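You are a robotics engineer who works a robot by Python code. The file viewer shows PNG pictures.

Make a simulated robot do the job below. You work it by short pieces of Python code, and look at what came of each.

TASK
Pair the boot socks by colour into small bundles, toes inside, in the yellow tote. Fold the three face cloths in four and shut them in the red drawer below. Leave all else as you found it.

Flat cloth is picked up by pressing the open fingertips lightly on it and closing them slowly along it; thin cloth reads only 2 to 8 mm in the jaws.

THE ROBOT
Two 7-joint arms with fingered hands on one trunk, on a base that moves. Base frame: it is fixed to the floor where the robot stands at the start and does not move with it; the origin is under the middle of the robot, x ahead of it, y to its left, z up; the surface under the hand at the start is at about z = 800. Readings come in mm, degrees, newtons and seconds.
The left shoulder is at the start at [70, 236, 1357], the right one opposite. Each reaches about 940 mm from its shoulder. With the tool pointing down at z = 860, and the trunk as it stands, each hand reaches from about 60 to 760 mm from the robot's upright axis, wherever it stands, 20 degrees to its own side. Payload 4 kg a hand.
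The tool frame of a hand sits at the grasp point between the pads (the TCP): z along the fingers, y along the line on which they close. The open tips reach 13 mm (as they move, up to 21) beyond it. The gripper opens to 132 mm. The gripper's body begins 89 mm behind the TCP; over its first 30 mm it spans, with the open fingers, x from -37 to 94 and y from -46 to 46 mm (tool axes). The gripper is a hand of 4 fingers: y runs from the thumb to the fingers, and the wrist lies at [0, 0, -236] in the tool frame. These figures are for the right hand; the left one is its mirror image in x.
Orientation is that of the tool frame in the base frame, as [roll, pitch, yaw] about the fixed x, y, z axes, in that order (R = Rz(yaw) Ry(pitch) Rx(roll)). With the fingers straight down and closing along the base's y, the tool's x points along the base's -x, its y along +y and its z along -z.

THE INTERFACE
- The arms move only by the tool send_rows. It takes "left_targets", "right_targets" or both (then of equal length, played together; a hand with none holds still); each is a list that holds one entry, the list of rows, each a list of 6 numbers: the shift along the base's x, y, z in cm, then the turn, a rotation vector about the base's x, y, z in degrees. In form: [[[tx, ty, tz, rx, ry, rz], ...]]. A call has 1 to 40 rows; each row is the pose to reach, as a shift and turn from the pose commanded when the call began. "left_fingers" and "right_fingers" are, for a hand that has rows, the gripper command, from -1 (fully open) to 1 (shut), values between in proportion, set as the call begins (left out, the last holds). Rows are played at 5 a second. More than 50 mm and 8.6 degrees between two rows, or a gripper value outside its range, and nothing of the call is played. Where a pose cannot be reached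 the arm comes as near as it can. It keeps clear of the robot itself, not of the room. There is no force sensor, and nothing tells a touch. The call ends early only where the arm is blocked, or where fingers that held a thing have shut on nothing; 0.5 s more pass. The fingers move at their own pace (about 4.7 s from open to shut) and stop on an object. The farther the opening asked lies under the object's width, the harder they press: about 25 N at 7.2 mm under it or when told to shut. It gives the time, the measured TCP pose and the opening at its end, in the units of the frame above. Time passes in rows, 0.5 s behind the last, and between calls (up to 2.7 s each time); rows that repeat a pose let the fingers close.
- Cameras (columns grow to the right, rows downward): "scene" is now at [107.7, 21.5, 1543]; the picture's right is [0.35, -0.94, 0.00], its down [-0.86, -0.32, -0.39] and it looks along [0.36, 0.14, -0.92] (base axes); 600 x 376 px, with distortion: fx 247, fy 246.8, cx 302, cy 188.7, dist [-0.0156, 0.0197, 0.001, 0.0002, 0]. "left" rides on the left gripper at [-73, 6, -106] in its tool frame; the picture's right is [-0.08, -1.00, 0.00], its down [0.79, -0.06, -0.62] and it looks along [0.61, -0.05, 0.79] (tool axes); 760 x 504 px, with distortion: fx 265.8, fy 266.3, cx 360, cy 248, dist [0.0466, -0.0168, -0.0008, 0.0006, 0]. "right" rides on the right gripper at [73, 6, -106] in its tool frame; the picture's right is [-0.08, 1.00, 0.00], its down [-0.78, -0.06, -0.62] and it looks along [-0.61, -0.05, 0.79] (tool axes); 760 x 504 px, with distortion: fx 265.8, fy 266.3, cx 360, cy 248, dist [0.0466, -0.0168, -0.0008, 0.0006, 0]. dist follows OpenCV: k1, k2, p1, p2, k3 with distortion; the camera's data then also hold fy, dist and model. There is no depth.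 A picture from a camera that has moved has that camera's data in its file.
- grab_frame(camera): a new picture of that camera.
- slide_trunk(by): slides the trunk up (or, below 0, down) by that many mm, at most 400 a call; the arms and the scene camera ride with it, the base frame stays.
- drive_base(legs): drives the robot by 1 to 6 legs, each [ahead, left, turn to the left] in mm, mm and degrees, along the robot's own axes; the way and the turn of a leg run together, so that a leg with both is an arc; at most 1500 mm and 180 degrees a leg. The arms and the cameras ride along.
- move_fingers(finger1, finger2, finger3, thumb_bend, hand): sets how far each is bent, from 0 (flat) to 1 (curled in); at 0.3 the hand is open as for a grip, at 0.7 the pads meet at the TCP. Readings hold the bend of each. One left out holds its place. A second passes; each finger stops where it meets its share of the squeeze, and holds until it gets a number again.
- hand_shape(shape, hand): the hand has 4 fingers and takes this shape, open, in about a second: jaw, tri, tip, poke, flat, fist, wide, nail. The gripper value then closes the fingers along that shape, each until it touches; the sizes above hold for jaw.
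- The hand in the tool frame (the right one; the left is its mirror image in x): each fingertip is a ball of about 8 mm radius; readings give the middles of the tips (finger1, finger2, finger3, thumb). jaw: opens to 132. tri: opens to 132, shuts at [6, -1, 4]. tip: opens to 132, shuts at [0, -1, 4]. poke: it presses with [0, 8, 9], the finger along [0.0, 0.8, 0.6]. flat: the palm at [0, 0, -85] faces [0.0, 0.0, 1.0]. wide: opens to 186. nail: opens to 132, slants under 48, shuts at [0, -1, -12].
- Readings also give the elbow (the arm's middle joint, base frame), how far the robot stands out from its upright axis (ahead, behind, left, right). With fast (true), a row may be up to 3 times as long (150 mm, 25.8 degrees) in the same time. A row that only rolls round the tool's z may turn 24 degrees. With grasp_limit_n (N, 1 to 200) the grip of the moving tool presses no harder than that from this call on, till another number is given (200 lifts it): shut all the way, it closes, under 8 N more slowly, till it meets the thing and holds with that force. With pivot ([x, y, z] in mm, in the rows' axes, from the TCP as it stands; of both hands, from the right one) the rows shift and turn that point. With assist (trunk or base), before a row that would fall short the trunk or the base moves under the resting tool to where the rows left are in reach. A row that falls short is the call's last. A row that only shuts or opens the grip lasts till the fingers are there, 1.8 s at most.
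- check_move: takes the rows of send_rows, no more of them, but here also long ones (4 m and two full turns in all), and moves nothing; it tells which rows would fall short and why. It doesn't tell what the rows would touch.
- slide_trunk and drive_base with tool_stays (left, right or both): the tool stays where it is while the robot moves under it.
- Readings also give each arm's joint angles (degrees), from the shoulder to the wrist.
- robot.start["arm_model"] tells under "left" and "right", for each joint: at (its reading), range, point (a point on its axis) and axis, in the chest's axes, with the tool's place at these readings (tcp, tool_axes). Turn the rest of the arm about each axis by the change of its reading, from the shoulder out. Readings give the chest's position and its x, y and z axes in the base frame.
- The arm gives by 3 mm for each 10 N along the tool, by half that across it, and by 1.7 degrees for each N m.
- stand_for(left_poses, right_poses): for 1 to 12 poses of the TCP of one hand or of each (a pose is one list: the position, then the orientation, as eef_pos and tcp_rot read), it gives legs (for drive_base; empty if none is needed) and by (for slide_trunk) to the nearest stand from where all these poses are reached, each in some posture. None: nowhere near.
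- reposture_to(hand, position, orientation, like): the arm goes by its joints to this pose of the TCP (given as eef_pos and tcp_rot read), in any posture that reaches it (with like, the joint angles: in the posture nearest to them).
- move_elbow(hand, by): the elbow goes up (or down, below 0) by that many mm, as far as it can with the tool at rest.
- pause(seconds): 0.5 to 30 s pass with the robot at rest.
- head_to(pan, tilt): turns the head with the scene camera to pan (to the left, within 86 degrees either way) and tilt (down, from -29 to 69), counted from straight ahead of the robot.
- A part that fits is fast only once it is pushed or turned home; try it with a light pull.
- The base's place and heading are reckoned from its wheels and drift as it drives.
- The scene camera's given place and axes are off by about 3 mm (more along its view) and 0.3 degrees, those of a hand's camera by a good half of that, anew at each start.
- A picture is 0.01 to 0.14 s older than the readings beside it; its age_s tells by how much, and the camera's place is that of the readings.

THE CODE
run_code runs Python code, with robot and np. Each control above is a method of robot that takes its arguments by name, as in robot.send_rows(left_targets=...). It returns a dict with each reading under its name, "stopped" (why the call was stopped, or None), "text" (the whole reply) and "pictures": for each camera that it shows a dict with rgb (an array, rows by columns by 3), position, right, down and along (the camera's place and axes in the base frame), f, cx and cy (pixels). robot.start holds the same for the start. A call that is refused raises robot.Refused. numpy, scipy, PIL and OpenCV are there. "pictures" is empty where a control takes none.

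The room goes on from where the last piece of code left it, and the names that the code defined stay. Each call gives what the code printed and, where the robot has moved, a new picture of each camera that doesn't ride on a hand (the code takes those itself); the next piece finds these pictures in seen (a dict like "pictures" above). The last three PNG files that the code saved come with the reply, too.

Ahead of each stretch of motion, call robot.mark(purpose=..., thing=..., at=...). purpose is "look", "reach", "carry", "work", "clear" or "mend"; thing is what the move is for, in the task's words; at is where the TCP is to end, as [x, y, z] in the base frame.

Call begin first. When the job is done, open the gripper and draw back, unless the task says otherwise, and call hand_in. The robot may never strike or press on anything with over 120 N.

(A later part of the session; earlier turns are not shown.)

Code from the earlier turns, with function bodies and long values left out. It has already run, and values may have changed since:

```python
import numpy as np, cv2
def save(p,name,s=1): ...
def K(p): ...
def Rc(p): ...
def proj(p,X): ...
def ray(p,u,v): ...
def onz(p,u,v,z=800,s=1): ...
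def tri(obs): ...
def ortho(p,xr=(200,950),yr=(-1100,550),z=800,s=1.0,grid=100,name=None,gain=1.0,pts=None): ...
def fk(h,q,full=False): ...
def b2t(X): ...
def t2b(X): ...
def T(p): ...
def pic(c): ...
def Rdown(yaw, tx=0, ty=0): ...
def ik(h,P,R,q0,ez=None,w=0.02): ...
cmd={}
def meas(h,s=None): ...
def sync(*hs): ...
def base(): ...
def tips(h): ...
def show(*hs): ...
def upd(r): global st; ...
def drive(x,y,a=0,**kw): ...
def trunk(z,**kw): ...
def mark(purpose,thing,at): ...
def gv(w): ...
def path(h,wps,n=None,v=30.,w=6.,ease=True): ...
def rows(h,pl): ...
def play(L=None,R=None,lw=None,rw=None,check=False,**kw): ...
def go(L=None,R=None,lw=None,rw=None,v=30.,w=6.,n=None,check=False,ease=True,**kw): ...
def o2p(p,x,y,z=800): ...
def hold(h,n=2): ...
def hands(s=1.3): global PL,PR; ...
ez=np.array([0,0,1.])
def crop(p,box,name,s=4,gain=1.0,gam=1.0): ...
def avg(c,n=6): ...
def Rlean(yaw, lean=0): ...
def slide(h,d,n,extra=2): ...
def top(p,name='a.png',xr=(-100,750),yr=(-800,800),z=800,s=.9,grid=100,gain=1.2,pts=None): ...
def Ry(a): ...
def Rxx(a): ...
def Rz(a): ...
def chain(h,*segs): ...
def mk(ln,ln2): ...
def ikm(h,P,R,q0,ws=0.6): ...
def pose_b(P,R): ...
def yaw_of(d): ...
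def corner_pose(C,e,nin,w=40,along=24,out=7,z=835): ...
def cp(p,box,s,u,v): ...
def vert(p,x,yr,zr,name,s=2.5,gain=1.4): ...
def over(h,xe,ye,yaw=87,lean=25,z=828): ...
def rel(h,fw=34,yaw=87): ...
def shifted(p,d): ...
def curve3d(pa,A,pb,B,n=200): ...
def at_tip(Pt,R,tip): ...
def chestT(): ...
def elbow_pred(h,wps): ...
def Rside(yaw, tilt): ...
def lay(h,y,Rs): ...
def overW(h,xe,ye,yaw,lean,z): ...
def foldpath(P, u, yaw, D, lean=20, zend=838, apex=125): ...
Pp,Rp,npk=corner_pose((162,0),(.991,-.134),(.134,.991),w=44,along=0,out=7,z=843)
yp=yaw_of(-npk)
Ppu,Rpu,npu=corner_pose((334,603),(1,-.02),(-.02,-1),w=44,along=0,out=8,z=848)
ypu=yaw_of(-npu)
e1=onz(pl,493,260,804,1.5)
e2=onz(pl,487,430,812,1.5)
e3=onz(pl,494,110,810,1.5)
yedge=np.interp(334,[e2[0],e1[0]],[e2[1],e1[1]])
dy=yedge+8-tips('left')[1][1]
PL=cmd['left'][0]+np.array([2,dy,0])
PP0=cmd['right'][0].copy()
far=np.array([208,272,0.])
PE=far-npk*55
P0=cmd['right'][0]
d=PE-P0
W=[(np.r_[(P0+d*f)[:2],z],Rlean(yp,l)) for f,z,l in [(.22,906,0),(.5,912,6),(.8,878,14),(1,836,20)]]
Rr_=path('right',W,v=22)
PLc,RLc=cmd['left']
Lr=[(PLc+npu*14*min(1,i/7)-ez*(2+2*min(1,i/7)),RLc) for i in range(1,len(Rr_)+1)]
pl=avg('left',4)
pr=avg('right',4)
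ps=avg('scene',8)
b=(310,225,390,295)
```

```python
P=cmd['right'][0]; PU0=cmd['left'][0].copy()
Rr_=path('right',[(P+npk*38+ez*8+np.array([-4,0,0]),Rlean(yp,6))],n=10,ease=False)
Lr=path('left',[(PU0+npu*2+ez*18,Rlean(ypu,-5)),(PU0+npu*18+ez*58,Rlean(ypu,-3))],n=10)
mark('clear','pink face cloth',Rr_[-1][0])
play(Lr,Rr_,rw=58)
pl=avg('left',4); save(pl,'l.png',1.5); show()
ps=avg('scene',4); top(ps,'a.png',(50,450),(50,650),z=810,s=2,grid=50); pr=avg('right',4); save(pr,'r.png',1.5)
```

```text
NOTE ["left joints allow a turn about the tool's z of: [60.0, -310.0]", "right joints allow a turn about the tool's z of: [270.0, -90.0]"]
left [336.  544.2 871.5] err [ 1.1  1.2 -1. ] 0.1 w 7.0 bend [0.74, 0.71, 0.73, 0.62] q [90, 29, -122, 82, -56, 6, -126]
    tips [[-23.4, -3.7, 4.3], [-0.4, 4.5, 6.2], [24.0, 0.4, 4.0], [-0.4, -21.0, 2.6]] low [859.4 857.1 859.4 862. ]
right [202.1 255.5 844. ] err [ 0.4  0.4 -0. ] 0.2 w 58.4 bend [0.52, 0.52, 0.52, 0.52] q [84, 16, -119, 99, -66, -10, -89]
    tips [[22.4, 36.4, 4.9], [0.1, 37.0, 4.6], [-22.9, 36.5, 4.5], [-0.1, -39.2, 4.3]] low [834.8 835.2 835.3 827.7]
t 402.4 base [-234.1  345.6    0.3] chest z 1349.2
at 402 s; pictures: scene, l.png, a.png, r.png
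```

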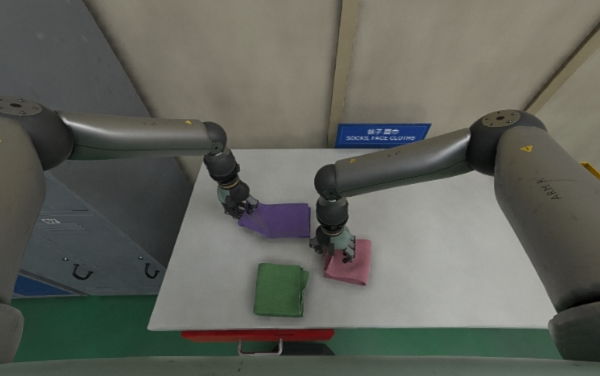

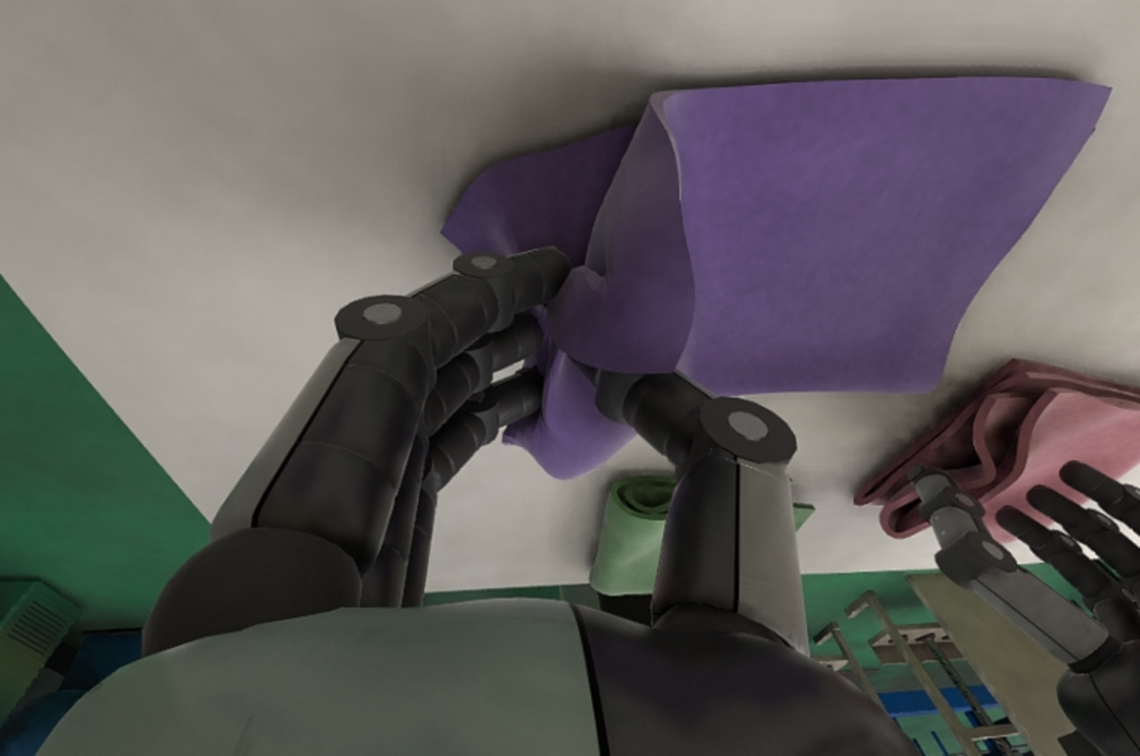

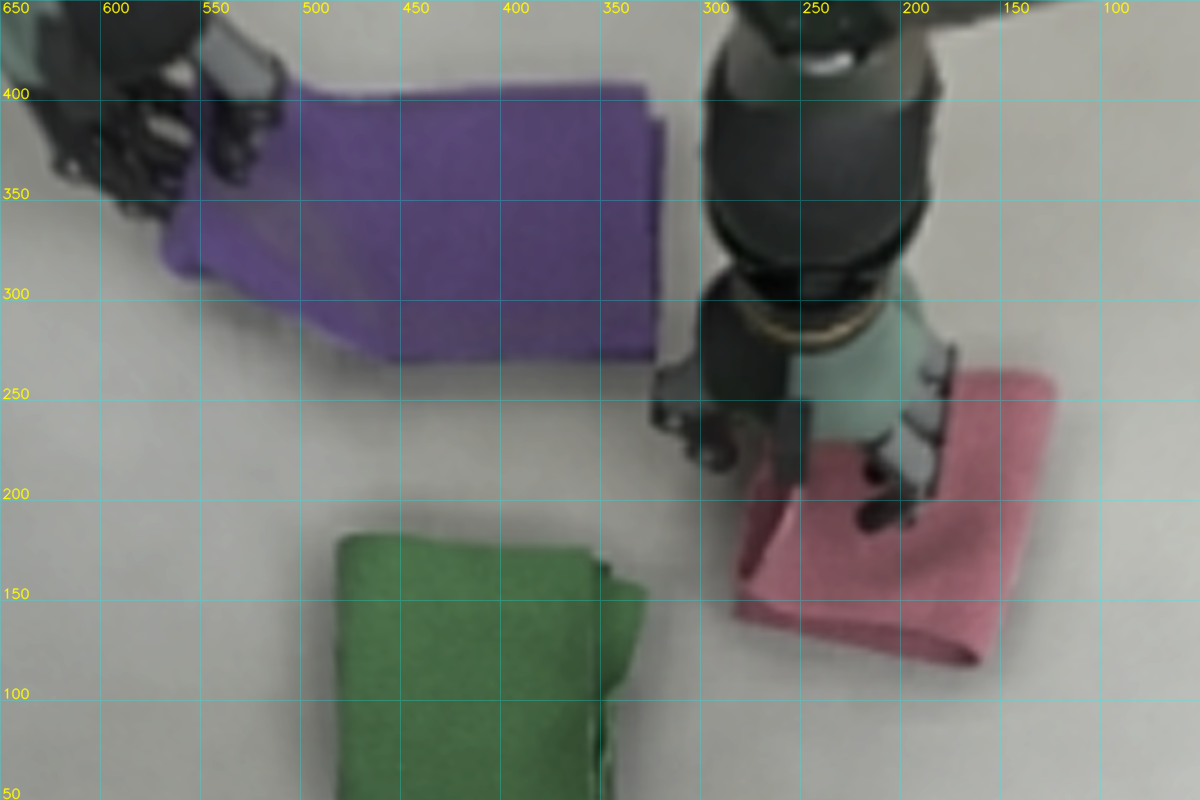

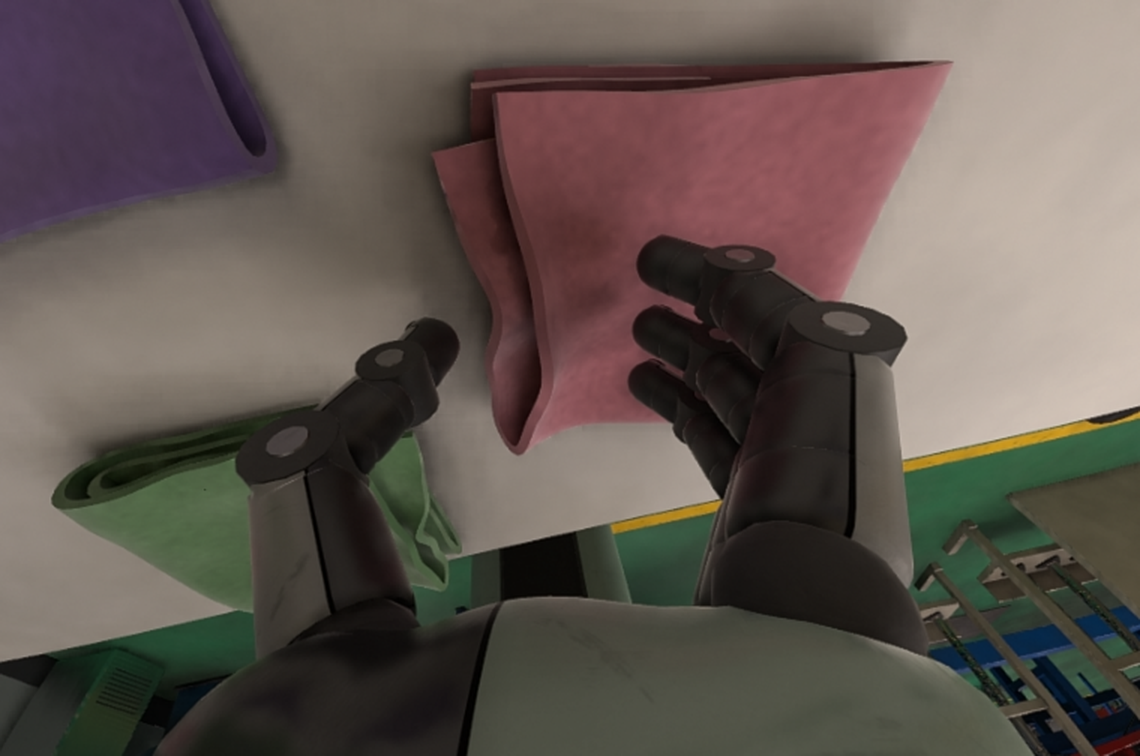

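```python
pl=avg('left',8); ps=avg('scene',8); plC=pl
crop(pl,(270,40,500,330),'l.png',4,2.2); b=(205,165,295,250); crop(ps,b,'s.png',11,1.8)
for z in (805,820,835,850): print(onz(pl,442,232,z,1.5), onz(pl,485,170,z,1.5), onz(pl,630,126,z,1.5))
```

```text
[349.2 582.7 805. ] [373.8 563.8 805. ] [390.8 509.8 805. ]
[354.5 580.1 820. ] [376.9 562.9 820. ] [392.4 513.6 820. ]
[359.7 577.6 835. ] [380.  561.9 835. ] [394.1 517.3 835. ]
[365. 575. 850.] [383.2 561.  850. ] [395.7 521.1 850. ]
at 402 s; pictures: l.png, s.png
```

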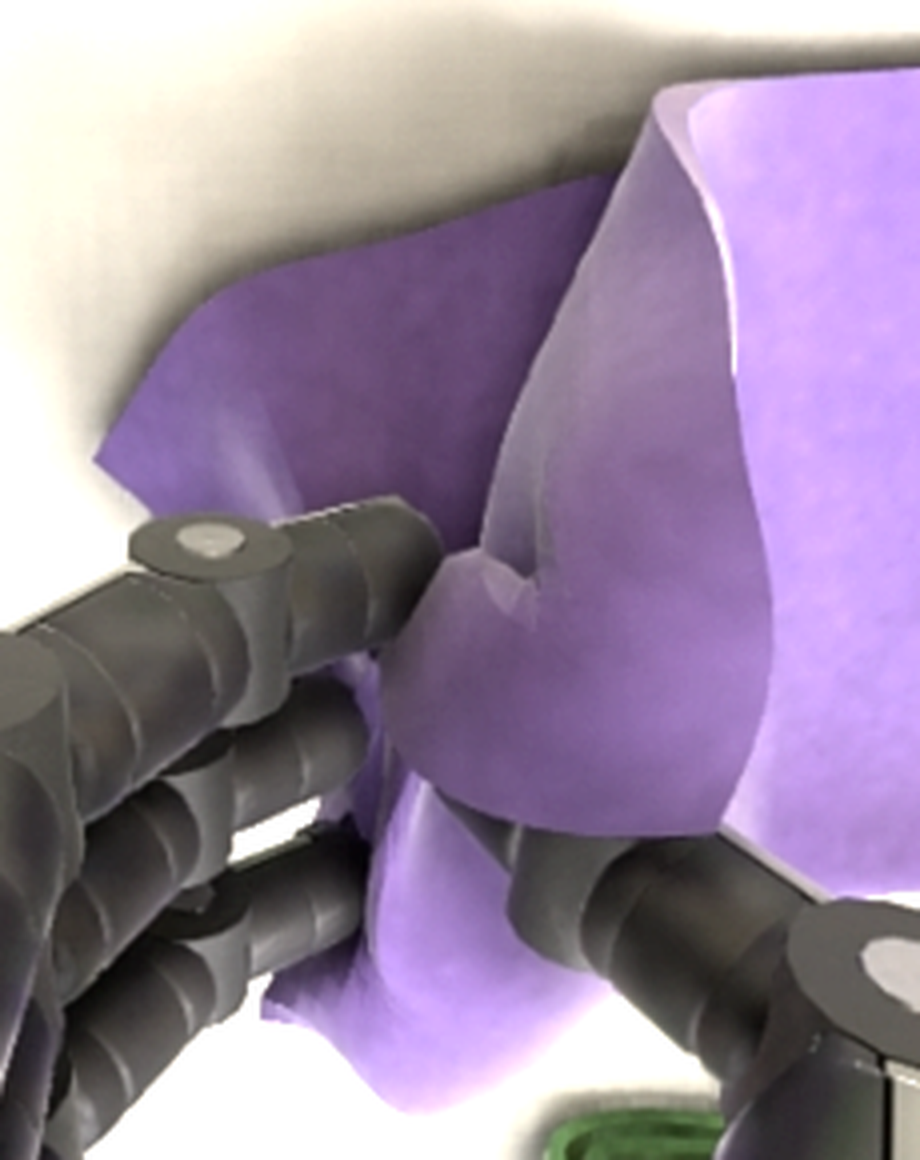

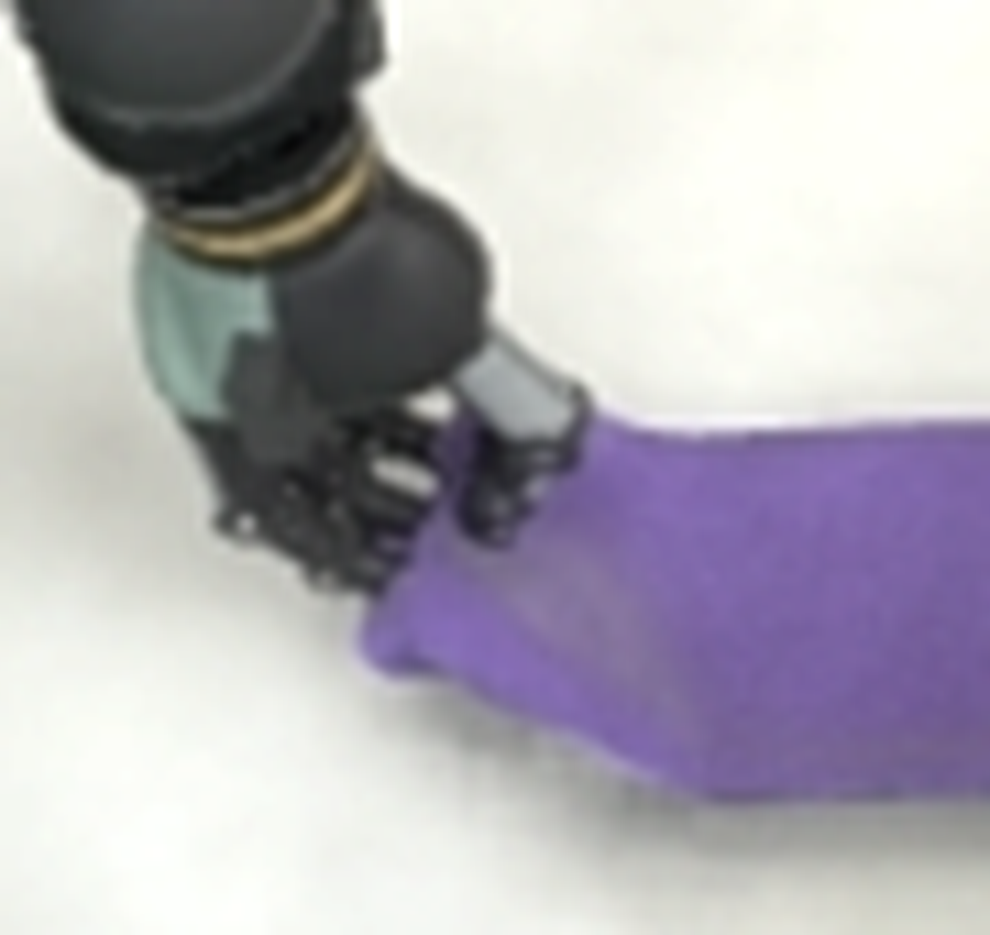

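```python
P=cmd['right'][0]
Rr_=path('right',[(P+np.array([0,0,40]),Rlean(yp,3)),(P+np.array([-15,-50,85]),Rlean(155,0)),([150,130,950],Rlean(130,0))],n=11)
far=np.array([334,320,0.]); PE=far-npu*57; PE[2]=841
P0=cmd['left'][0]; d=PE-P0; d[2]=0
WU=[(np.r_[(P0+d*f)[:2],z],Rlean(ypu,l)) for f,z,l in [(.22,903,0),(.5,910,6),(.8,880,14),(1,841,20)]]
Lr=hold('left',3)+path('left',WU[:2],n=8)
if play(Lr,Rr_,check=True):
    mark('work','purple face cloth',PE)
    play(Lr,Rr_,rw=44)
pl=avg('left',4); save(pl,'l.png',1.5); show()
ps=avg('scene',4); crop(ps,(205,150,335,260),'s.png',8,1.6); pr=avg('right',4); save(pr,'r.png',1.5)
```

```text
every row is in reach
NOTE ["left joints allow a turn about the tool's z of: [70.0, -290.0]", "right joints allow a turn about the tool's z of: [220.0, -120.0]"]
left [336.4 459.5 909.8] err [ 1.3 -0.5 -0.2] 0.3 w 7.0 bend [0.74, 0.71, 0.73, 0.62] q [93, 13, -120, 78, -67, 5, -115]
    tips [[-23.7, -1.5, 3.9], [-0.4, 4.5, 6.2], [24.0, 0.4, 4.0], [0.7, -19.9, 1.9]] low [897.9 896.1 897.8 897.9]
right [150.3 130.1 950.3] err [0.3 0.1 0.3] 0.4 w 44.4 bend [0.57, 0.57, 0.57, 0.56] q [94, 49, -114, 129, -72, -11, -52]
    tips [[22.5, 30.5, 4.4], [-0.3, 29.6, 5.5], [-22.5, 30.3, 4.9], [-0.2, -31.8, 3.1]] low [937.7 936.6 937.3 939.4]
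t 405.7 base [-234.1  345.6    0.3] chest z 1349.6
at 406 s; pictures: scene, l.png, s.png, r.png
```

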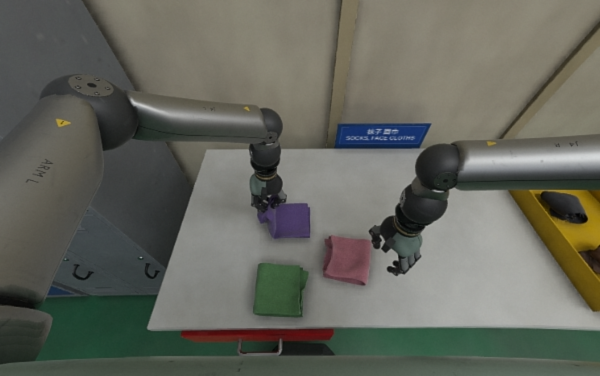

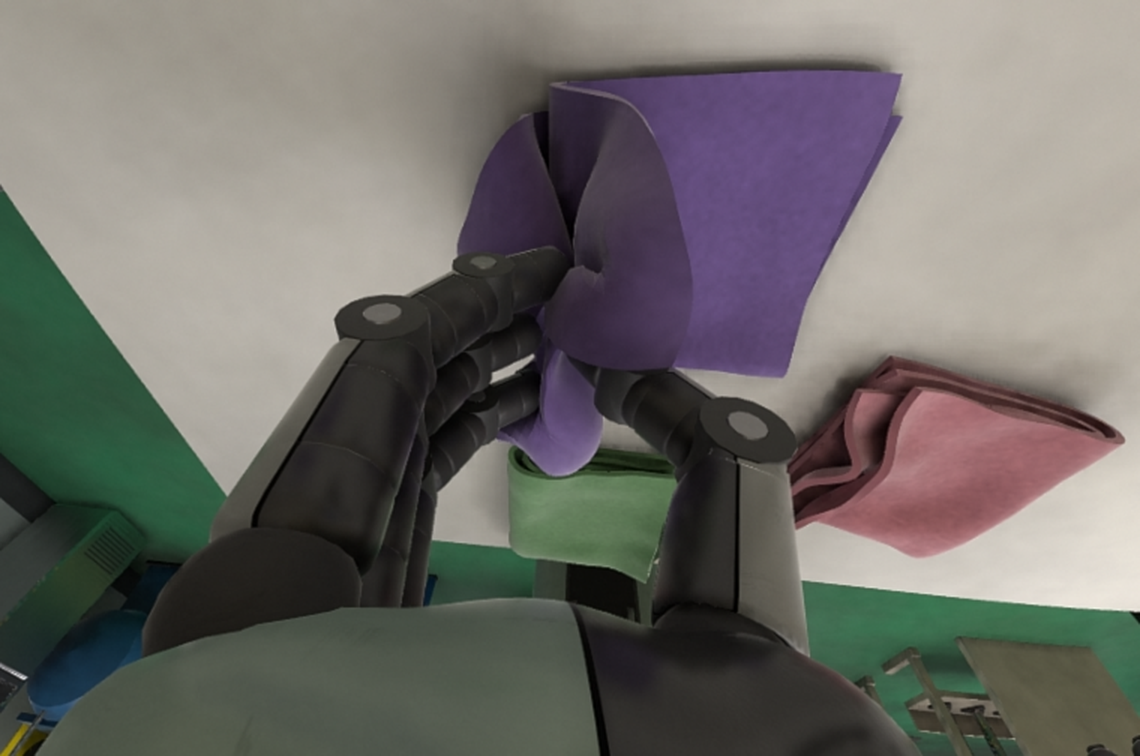

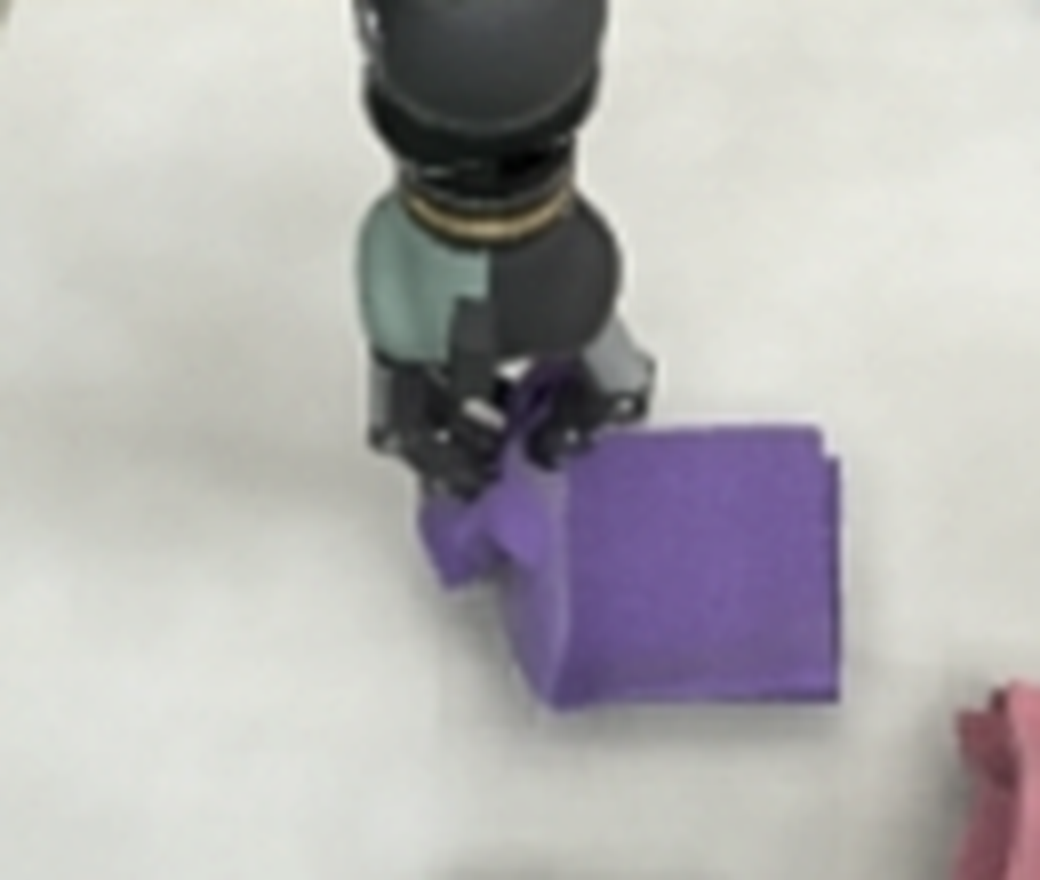

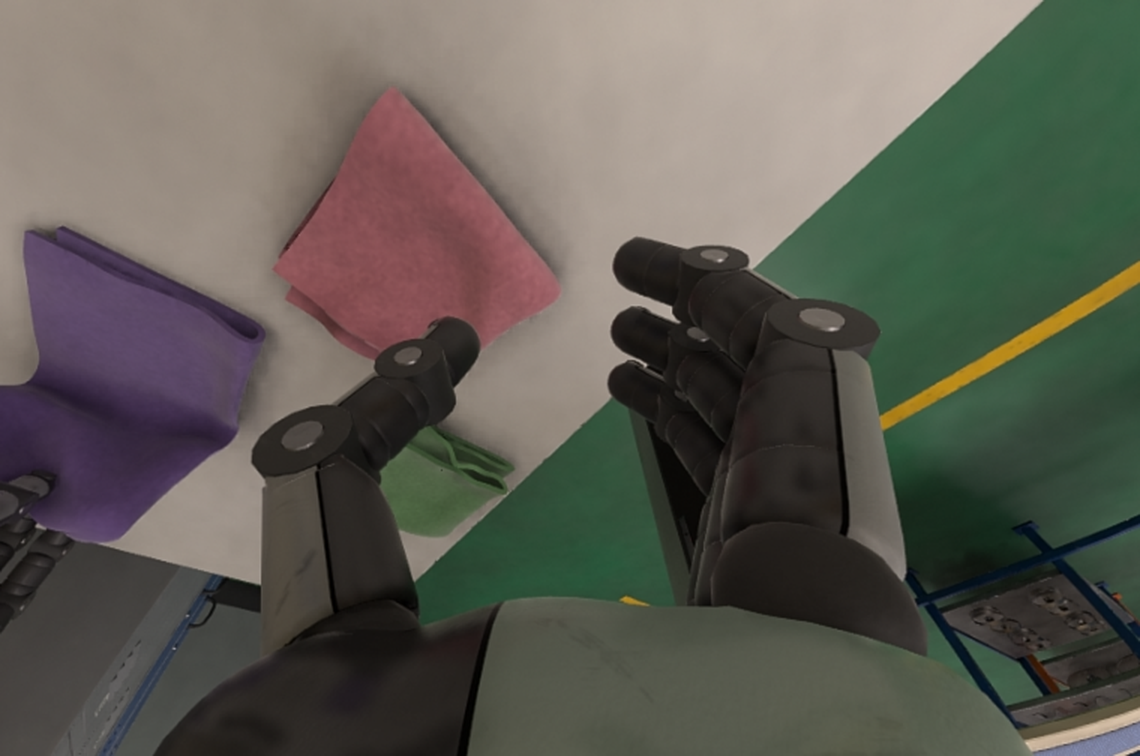

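```python
go(WU[2:],v=20)
pl=avg('left',4); save(pl,'l.png',1.5); show()
ps=avg('scene',4); top(ps,'a.png',(230,450),(280,550),z=815,s=4,grid=25,gain=1.6); pr=avg('right',4); crop(pr,(0,120,240,400),'r.png',4,2)
```

```text
NOTE ["left joints allow a turn about the tool's z of: [60.0, -310.0]"]
left [337.1 375.9 840.8] err [ 1.9 -1.1 -0.2] 0.2 w 7.3 bend [0.74, 0.71, 0.73, 0.62] q [79, -19, -132, 38, -74, 13, -119]
    tips [[-23.3, -2.2, 5.2], [0.2, 4.9, 7.1], [24.0, 0.4, 4.0], [0.0, -18.3, 1.9]] low [827.2 827.8 829.1 824.8]
right [150.4 130.2 950.5] err [0.4 0.2 0.5] 0.4 w 44.4 bend [0.57, 0.57, 0.57, 0.56] q [94, 48, -114, 129, -72, -11, -52]
    tips [[22.5, 30.5, 4.4], [-0.3, 29.6, 5.5], [-22.5, 30.3, 4.9], [-0.2, -31.8, 3.1]] low [937.9 936.8 937.5 939.6]
t 407.8 base [-234.1  345.6    0.3] chest z 1349.6
at 408 s; pictures: scene, l.png, a.png, r.png
```

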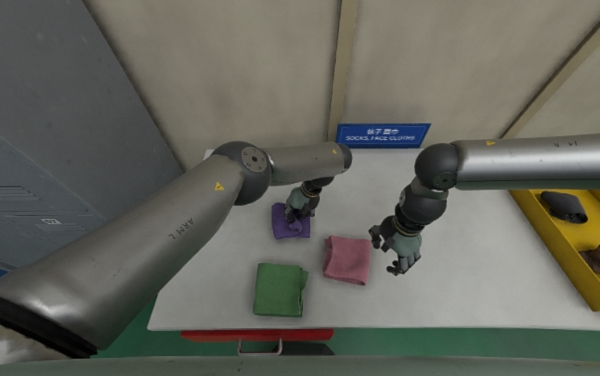

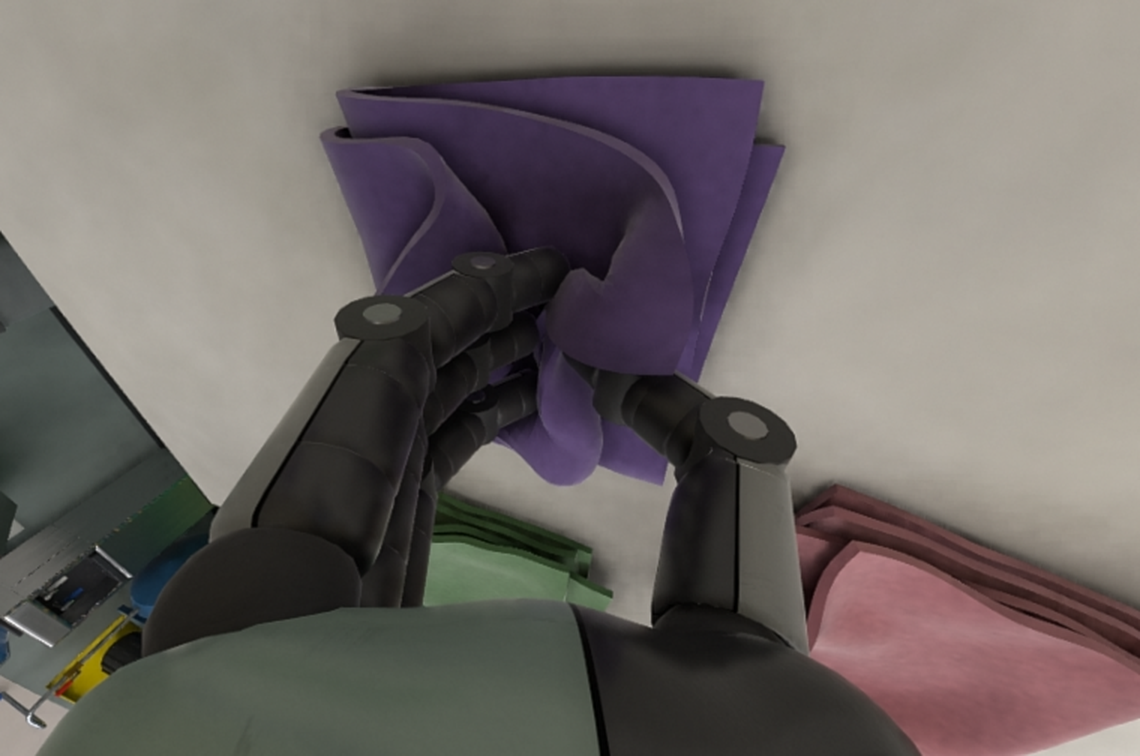

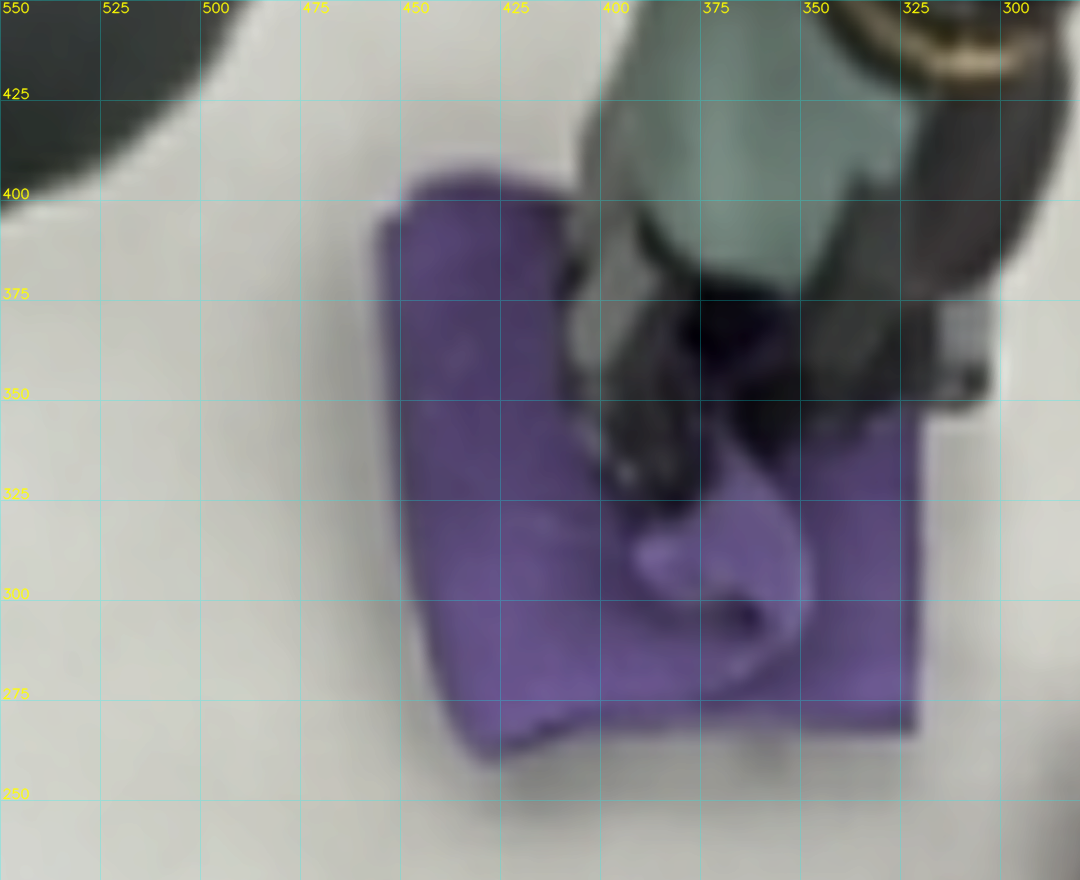

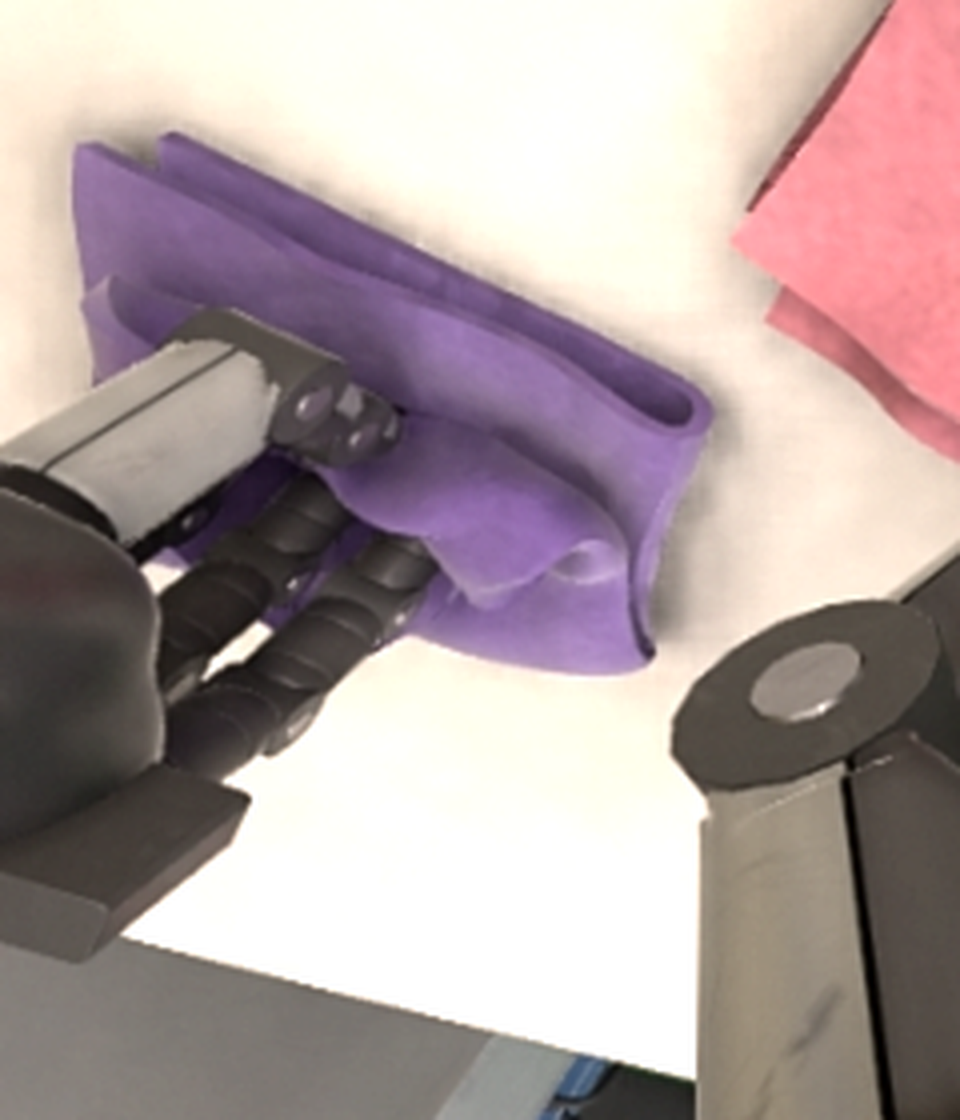

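```python
P=cmd['left'][0]
Lr=path('left',[(P+npu*36+ez*16,Rlean(ypu,5))],n=10,ease=False)
if play(Lr,check=True):
    mark('clear','purple face cloth',Lr[-1][0])
    play(Lr,lw=58)
pl=avg('left',4); save(pl,'l.png',1.5); show()
ps=avg('scene',4); top(ps,'a.png',(230,450),(280,550),z=815,s=4,grid=25,gain=1.6); pr=avg('right',4); crop(pr,(0,120,240,400),'r.png',4,2)
```

```text
every row is in reach
NOTE ["left joints allow a turn about the tool's z of: [70.0, -300.0]"]
left [336.4 340.9 856.6] err [ 1.9 -0.1 -0.4] 0.1 w 57.7 bend [0.53, 0.53, 0.53, 0.52] q [84, -7, -121, 56, -66, 9, -115]
    tips [[-22.7, 37.5, 5.0], [-0.3, 36.6, 4.5], [23.6, 37.1, 5.1], [-0.2, -38.6, 3.8]] low [846.8 847.3 846.8 841.4]
right [150.4 129.8 950.5] err [ 0.4 -0.2  0.5] 0.4 w 44.4 bend [0.57, 0.57, 0.57, 0.56] q [94, 48, -114, 129, -72, -11, -52]
    tips [[22.5, 30.5, 4.4], [-0.3, 29.6, 5.5], [-22.5, 30.3, 4.9], [-0.2, -31.8, 3.1]] low [937.9 936.8 937.5 939.6]
t 410.3 base [-234.1  345.6    0.3] chest z 1349.5
at 410 s; pictures: scene, l.png, a.png, r.png
```

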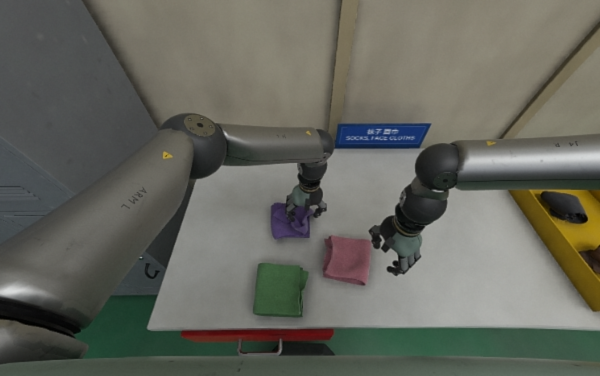

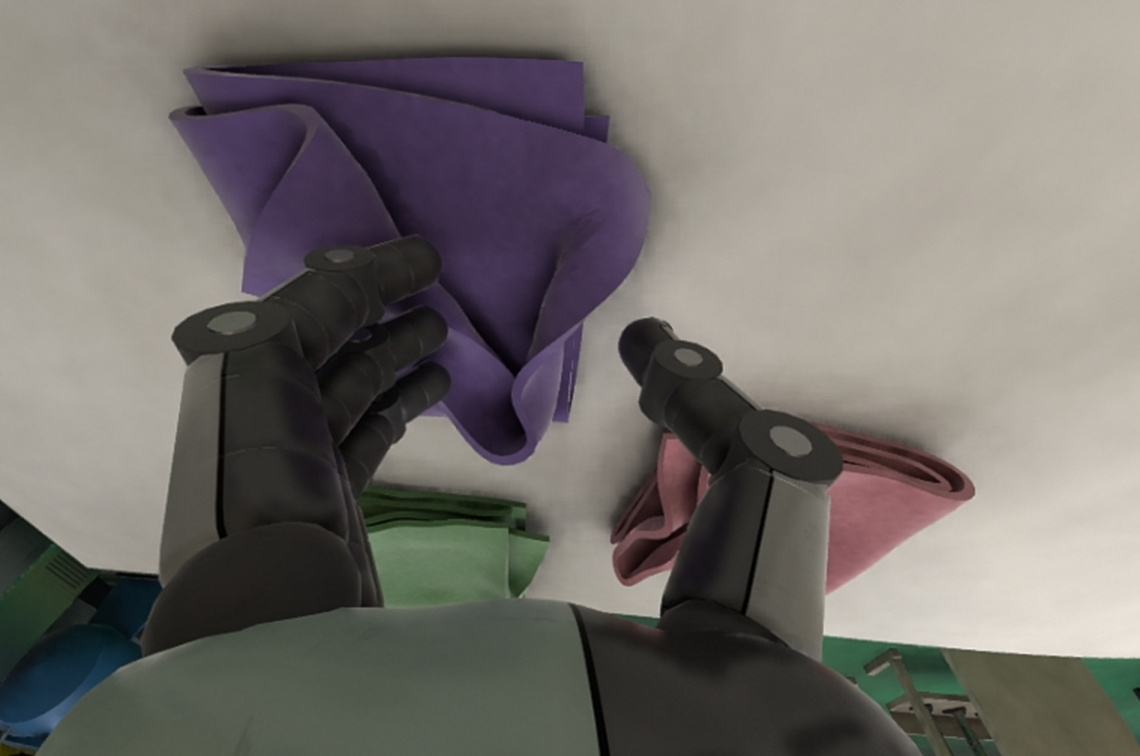

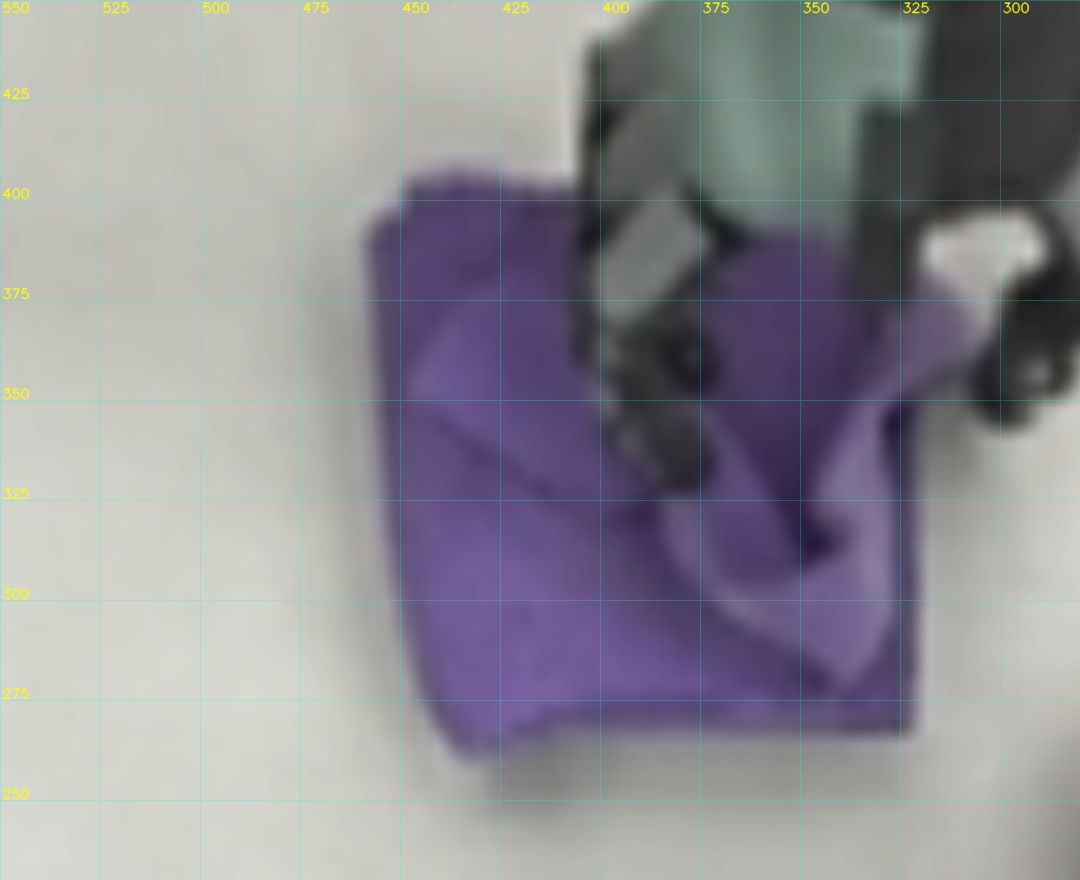

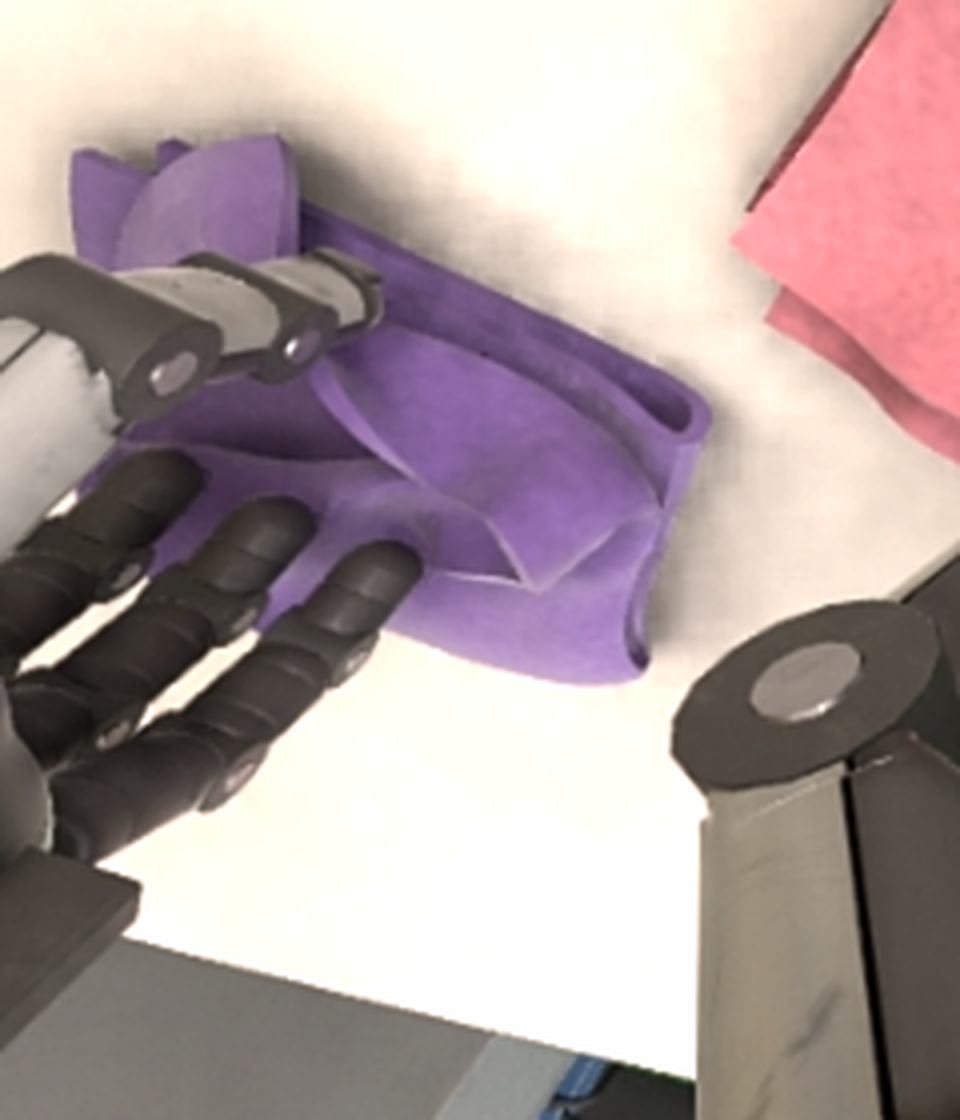

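```python
P=cmd['left'][0]
mark('reach','purple face cloth',(335,450,895))
go([(P+ez*40+np.array([0,10,0]),Rlean(ypu,3)),([335,400,908],Rlean(ypu,0)),([335,450,895],Rlean(ypu,-3))],v=24,lw=50)
pl=avg('left',6); save(pl,'l.png',1.5); show()
ps=avg('scene',6); top(ps,'a.png',(230,450),(280,550),z=825,s=4,grid=25,gain=1.6); pr=avg('right',6); crop(pr,(0,120,240,400),'r.png',4,2)
```

```text
NOTE ["left joints allow a turn about the tool's z of: [70.0, -300.0]"]
left [336.1 450.3 894.7] err [ 1.1  0.3 -0.3] 0.1 w 50.0 bend [0.55, 0.55, 0.55, 0.55] q [90, 18, -118, 80, -60, 6, -118]
    tips [[-22.9, 33.5, 5.1], [0.2, 33.0, 5.5], [23.1, 33.0, 4.9], [0.0, -35.0, 2.9]] low [879.9 879.5 880.  885.6]
right [150.4 130.2 950.6] err [0.4 0.2 0.6] 0.4 w 44.4 bend [0.57, 0.57, 0.57, 0.56] q [94, 49, -114, 129, -72, -11, -52]
    tips [[22.5, 30.5, 4.4], [-0.3, 29.6, 5.5], [-22.5, 30.3, 4.9], [-0.2, -31.8, 3.1]] low [938.  936.9 937.6 939.7]
t 413.0 base [-234.1  345.6    0.3] chest z 1349.5
at 413 s; pictures: scene, l.png, a.png, r.png
```

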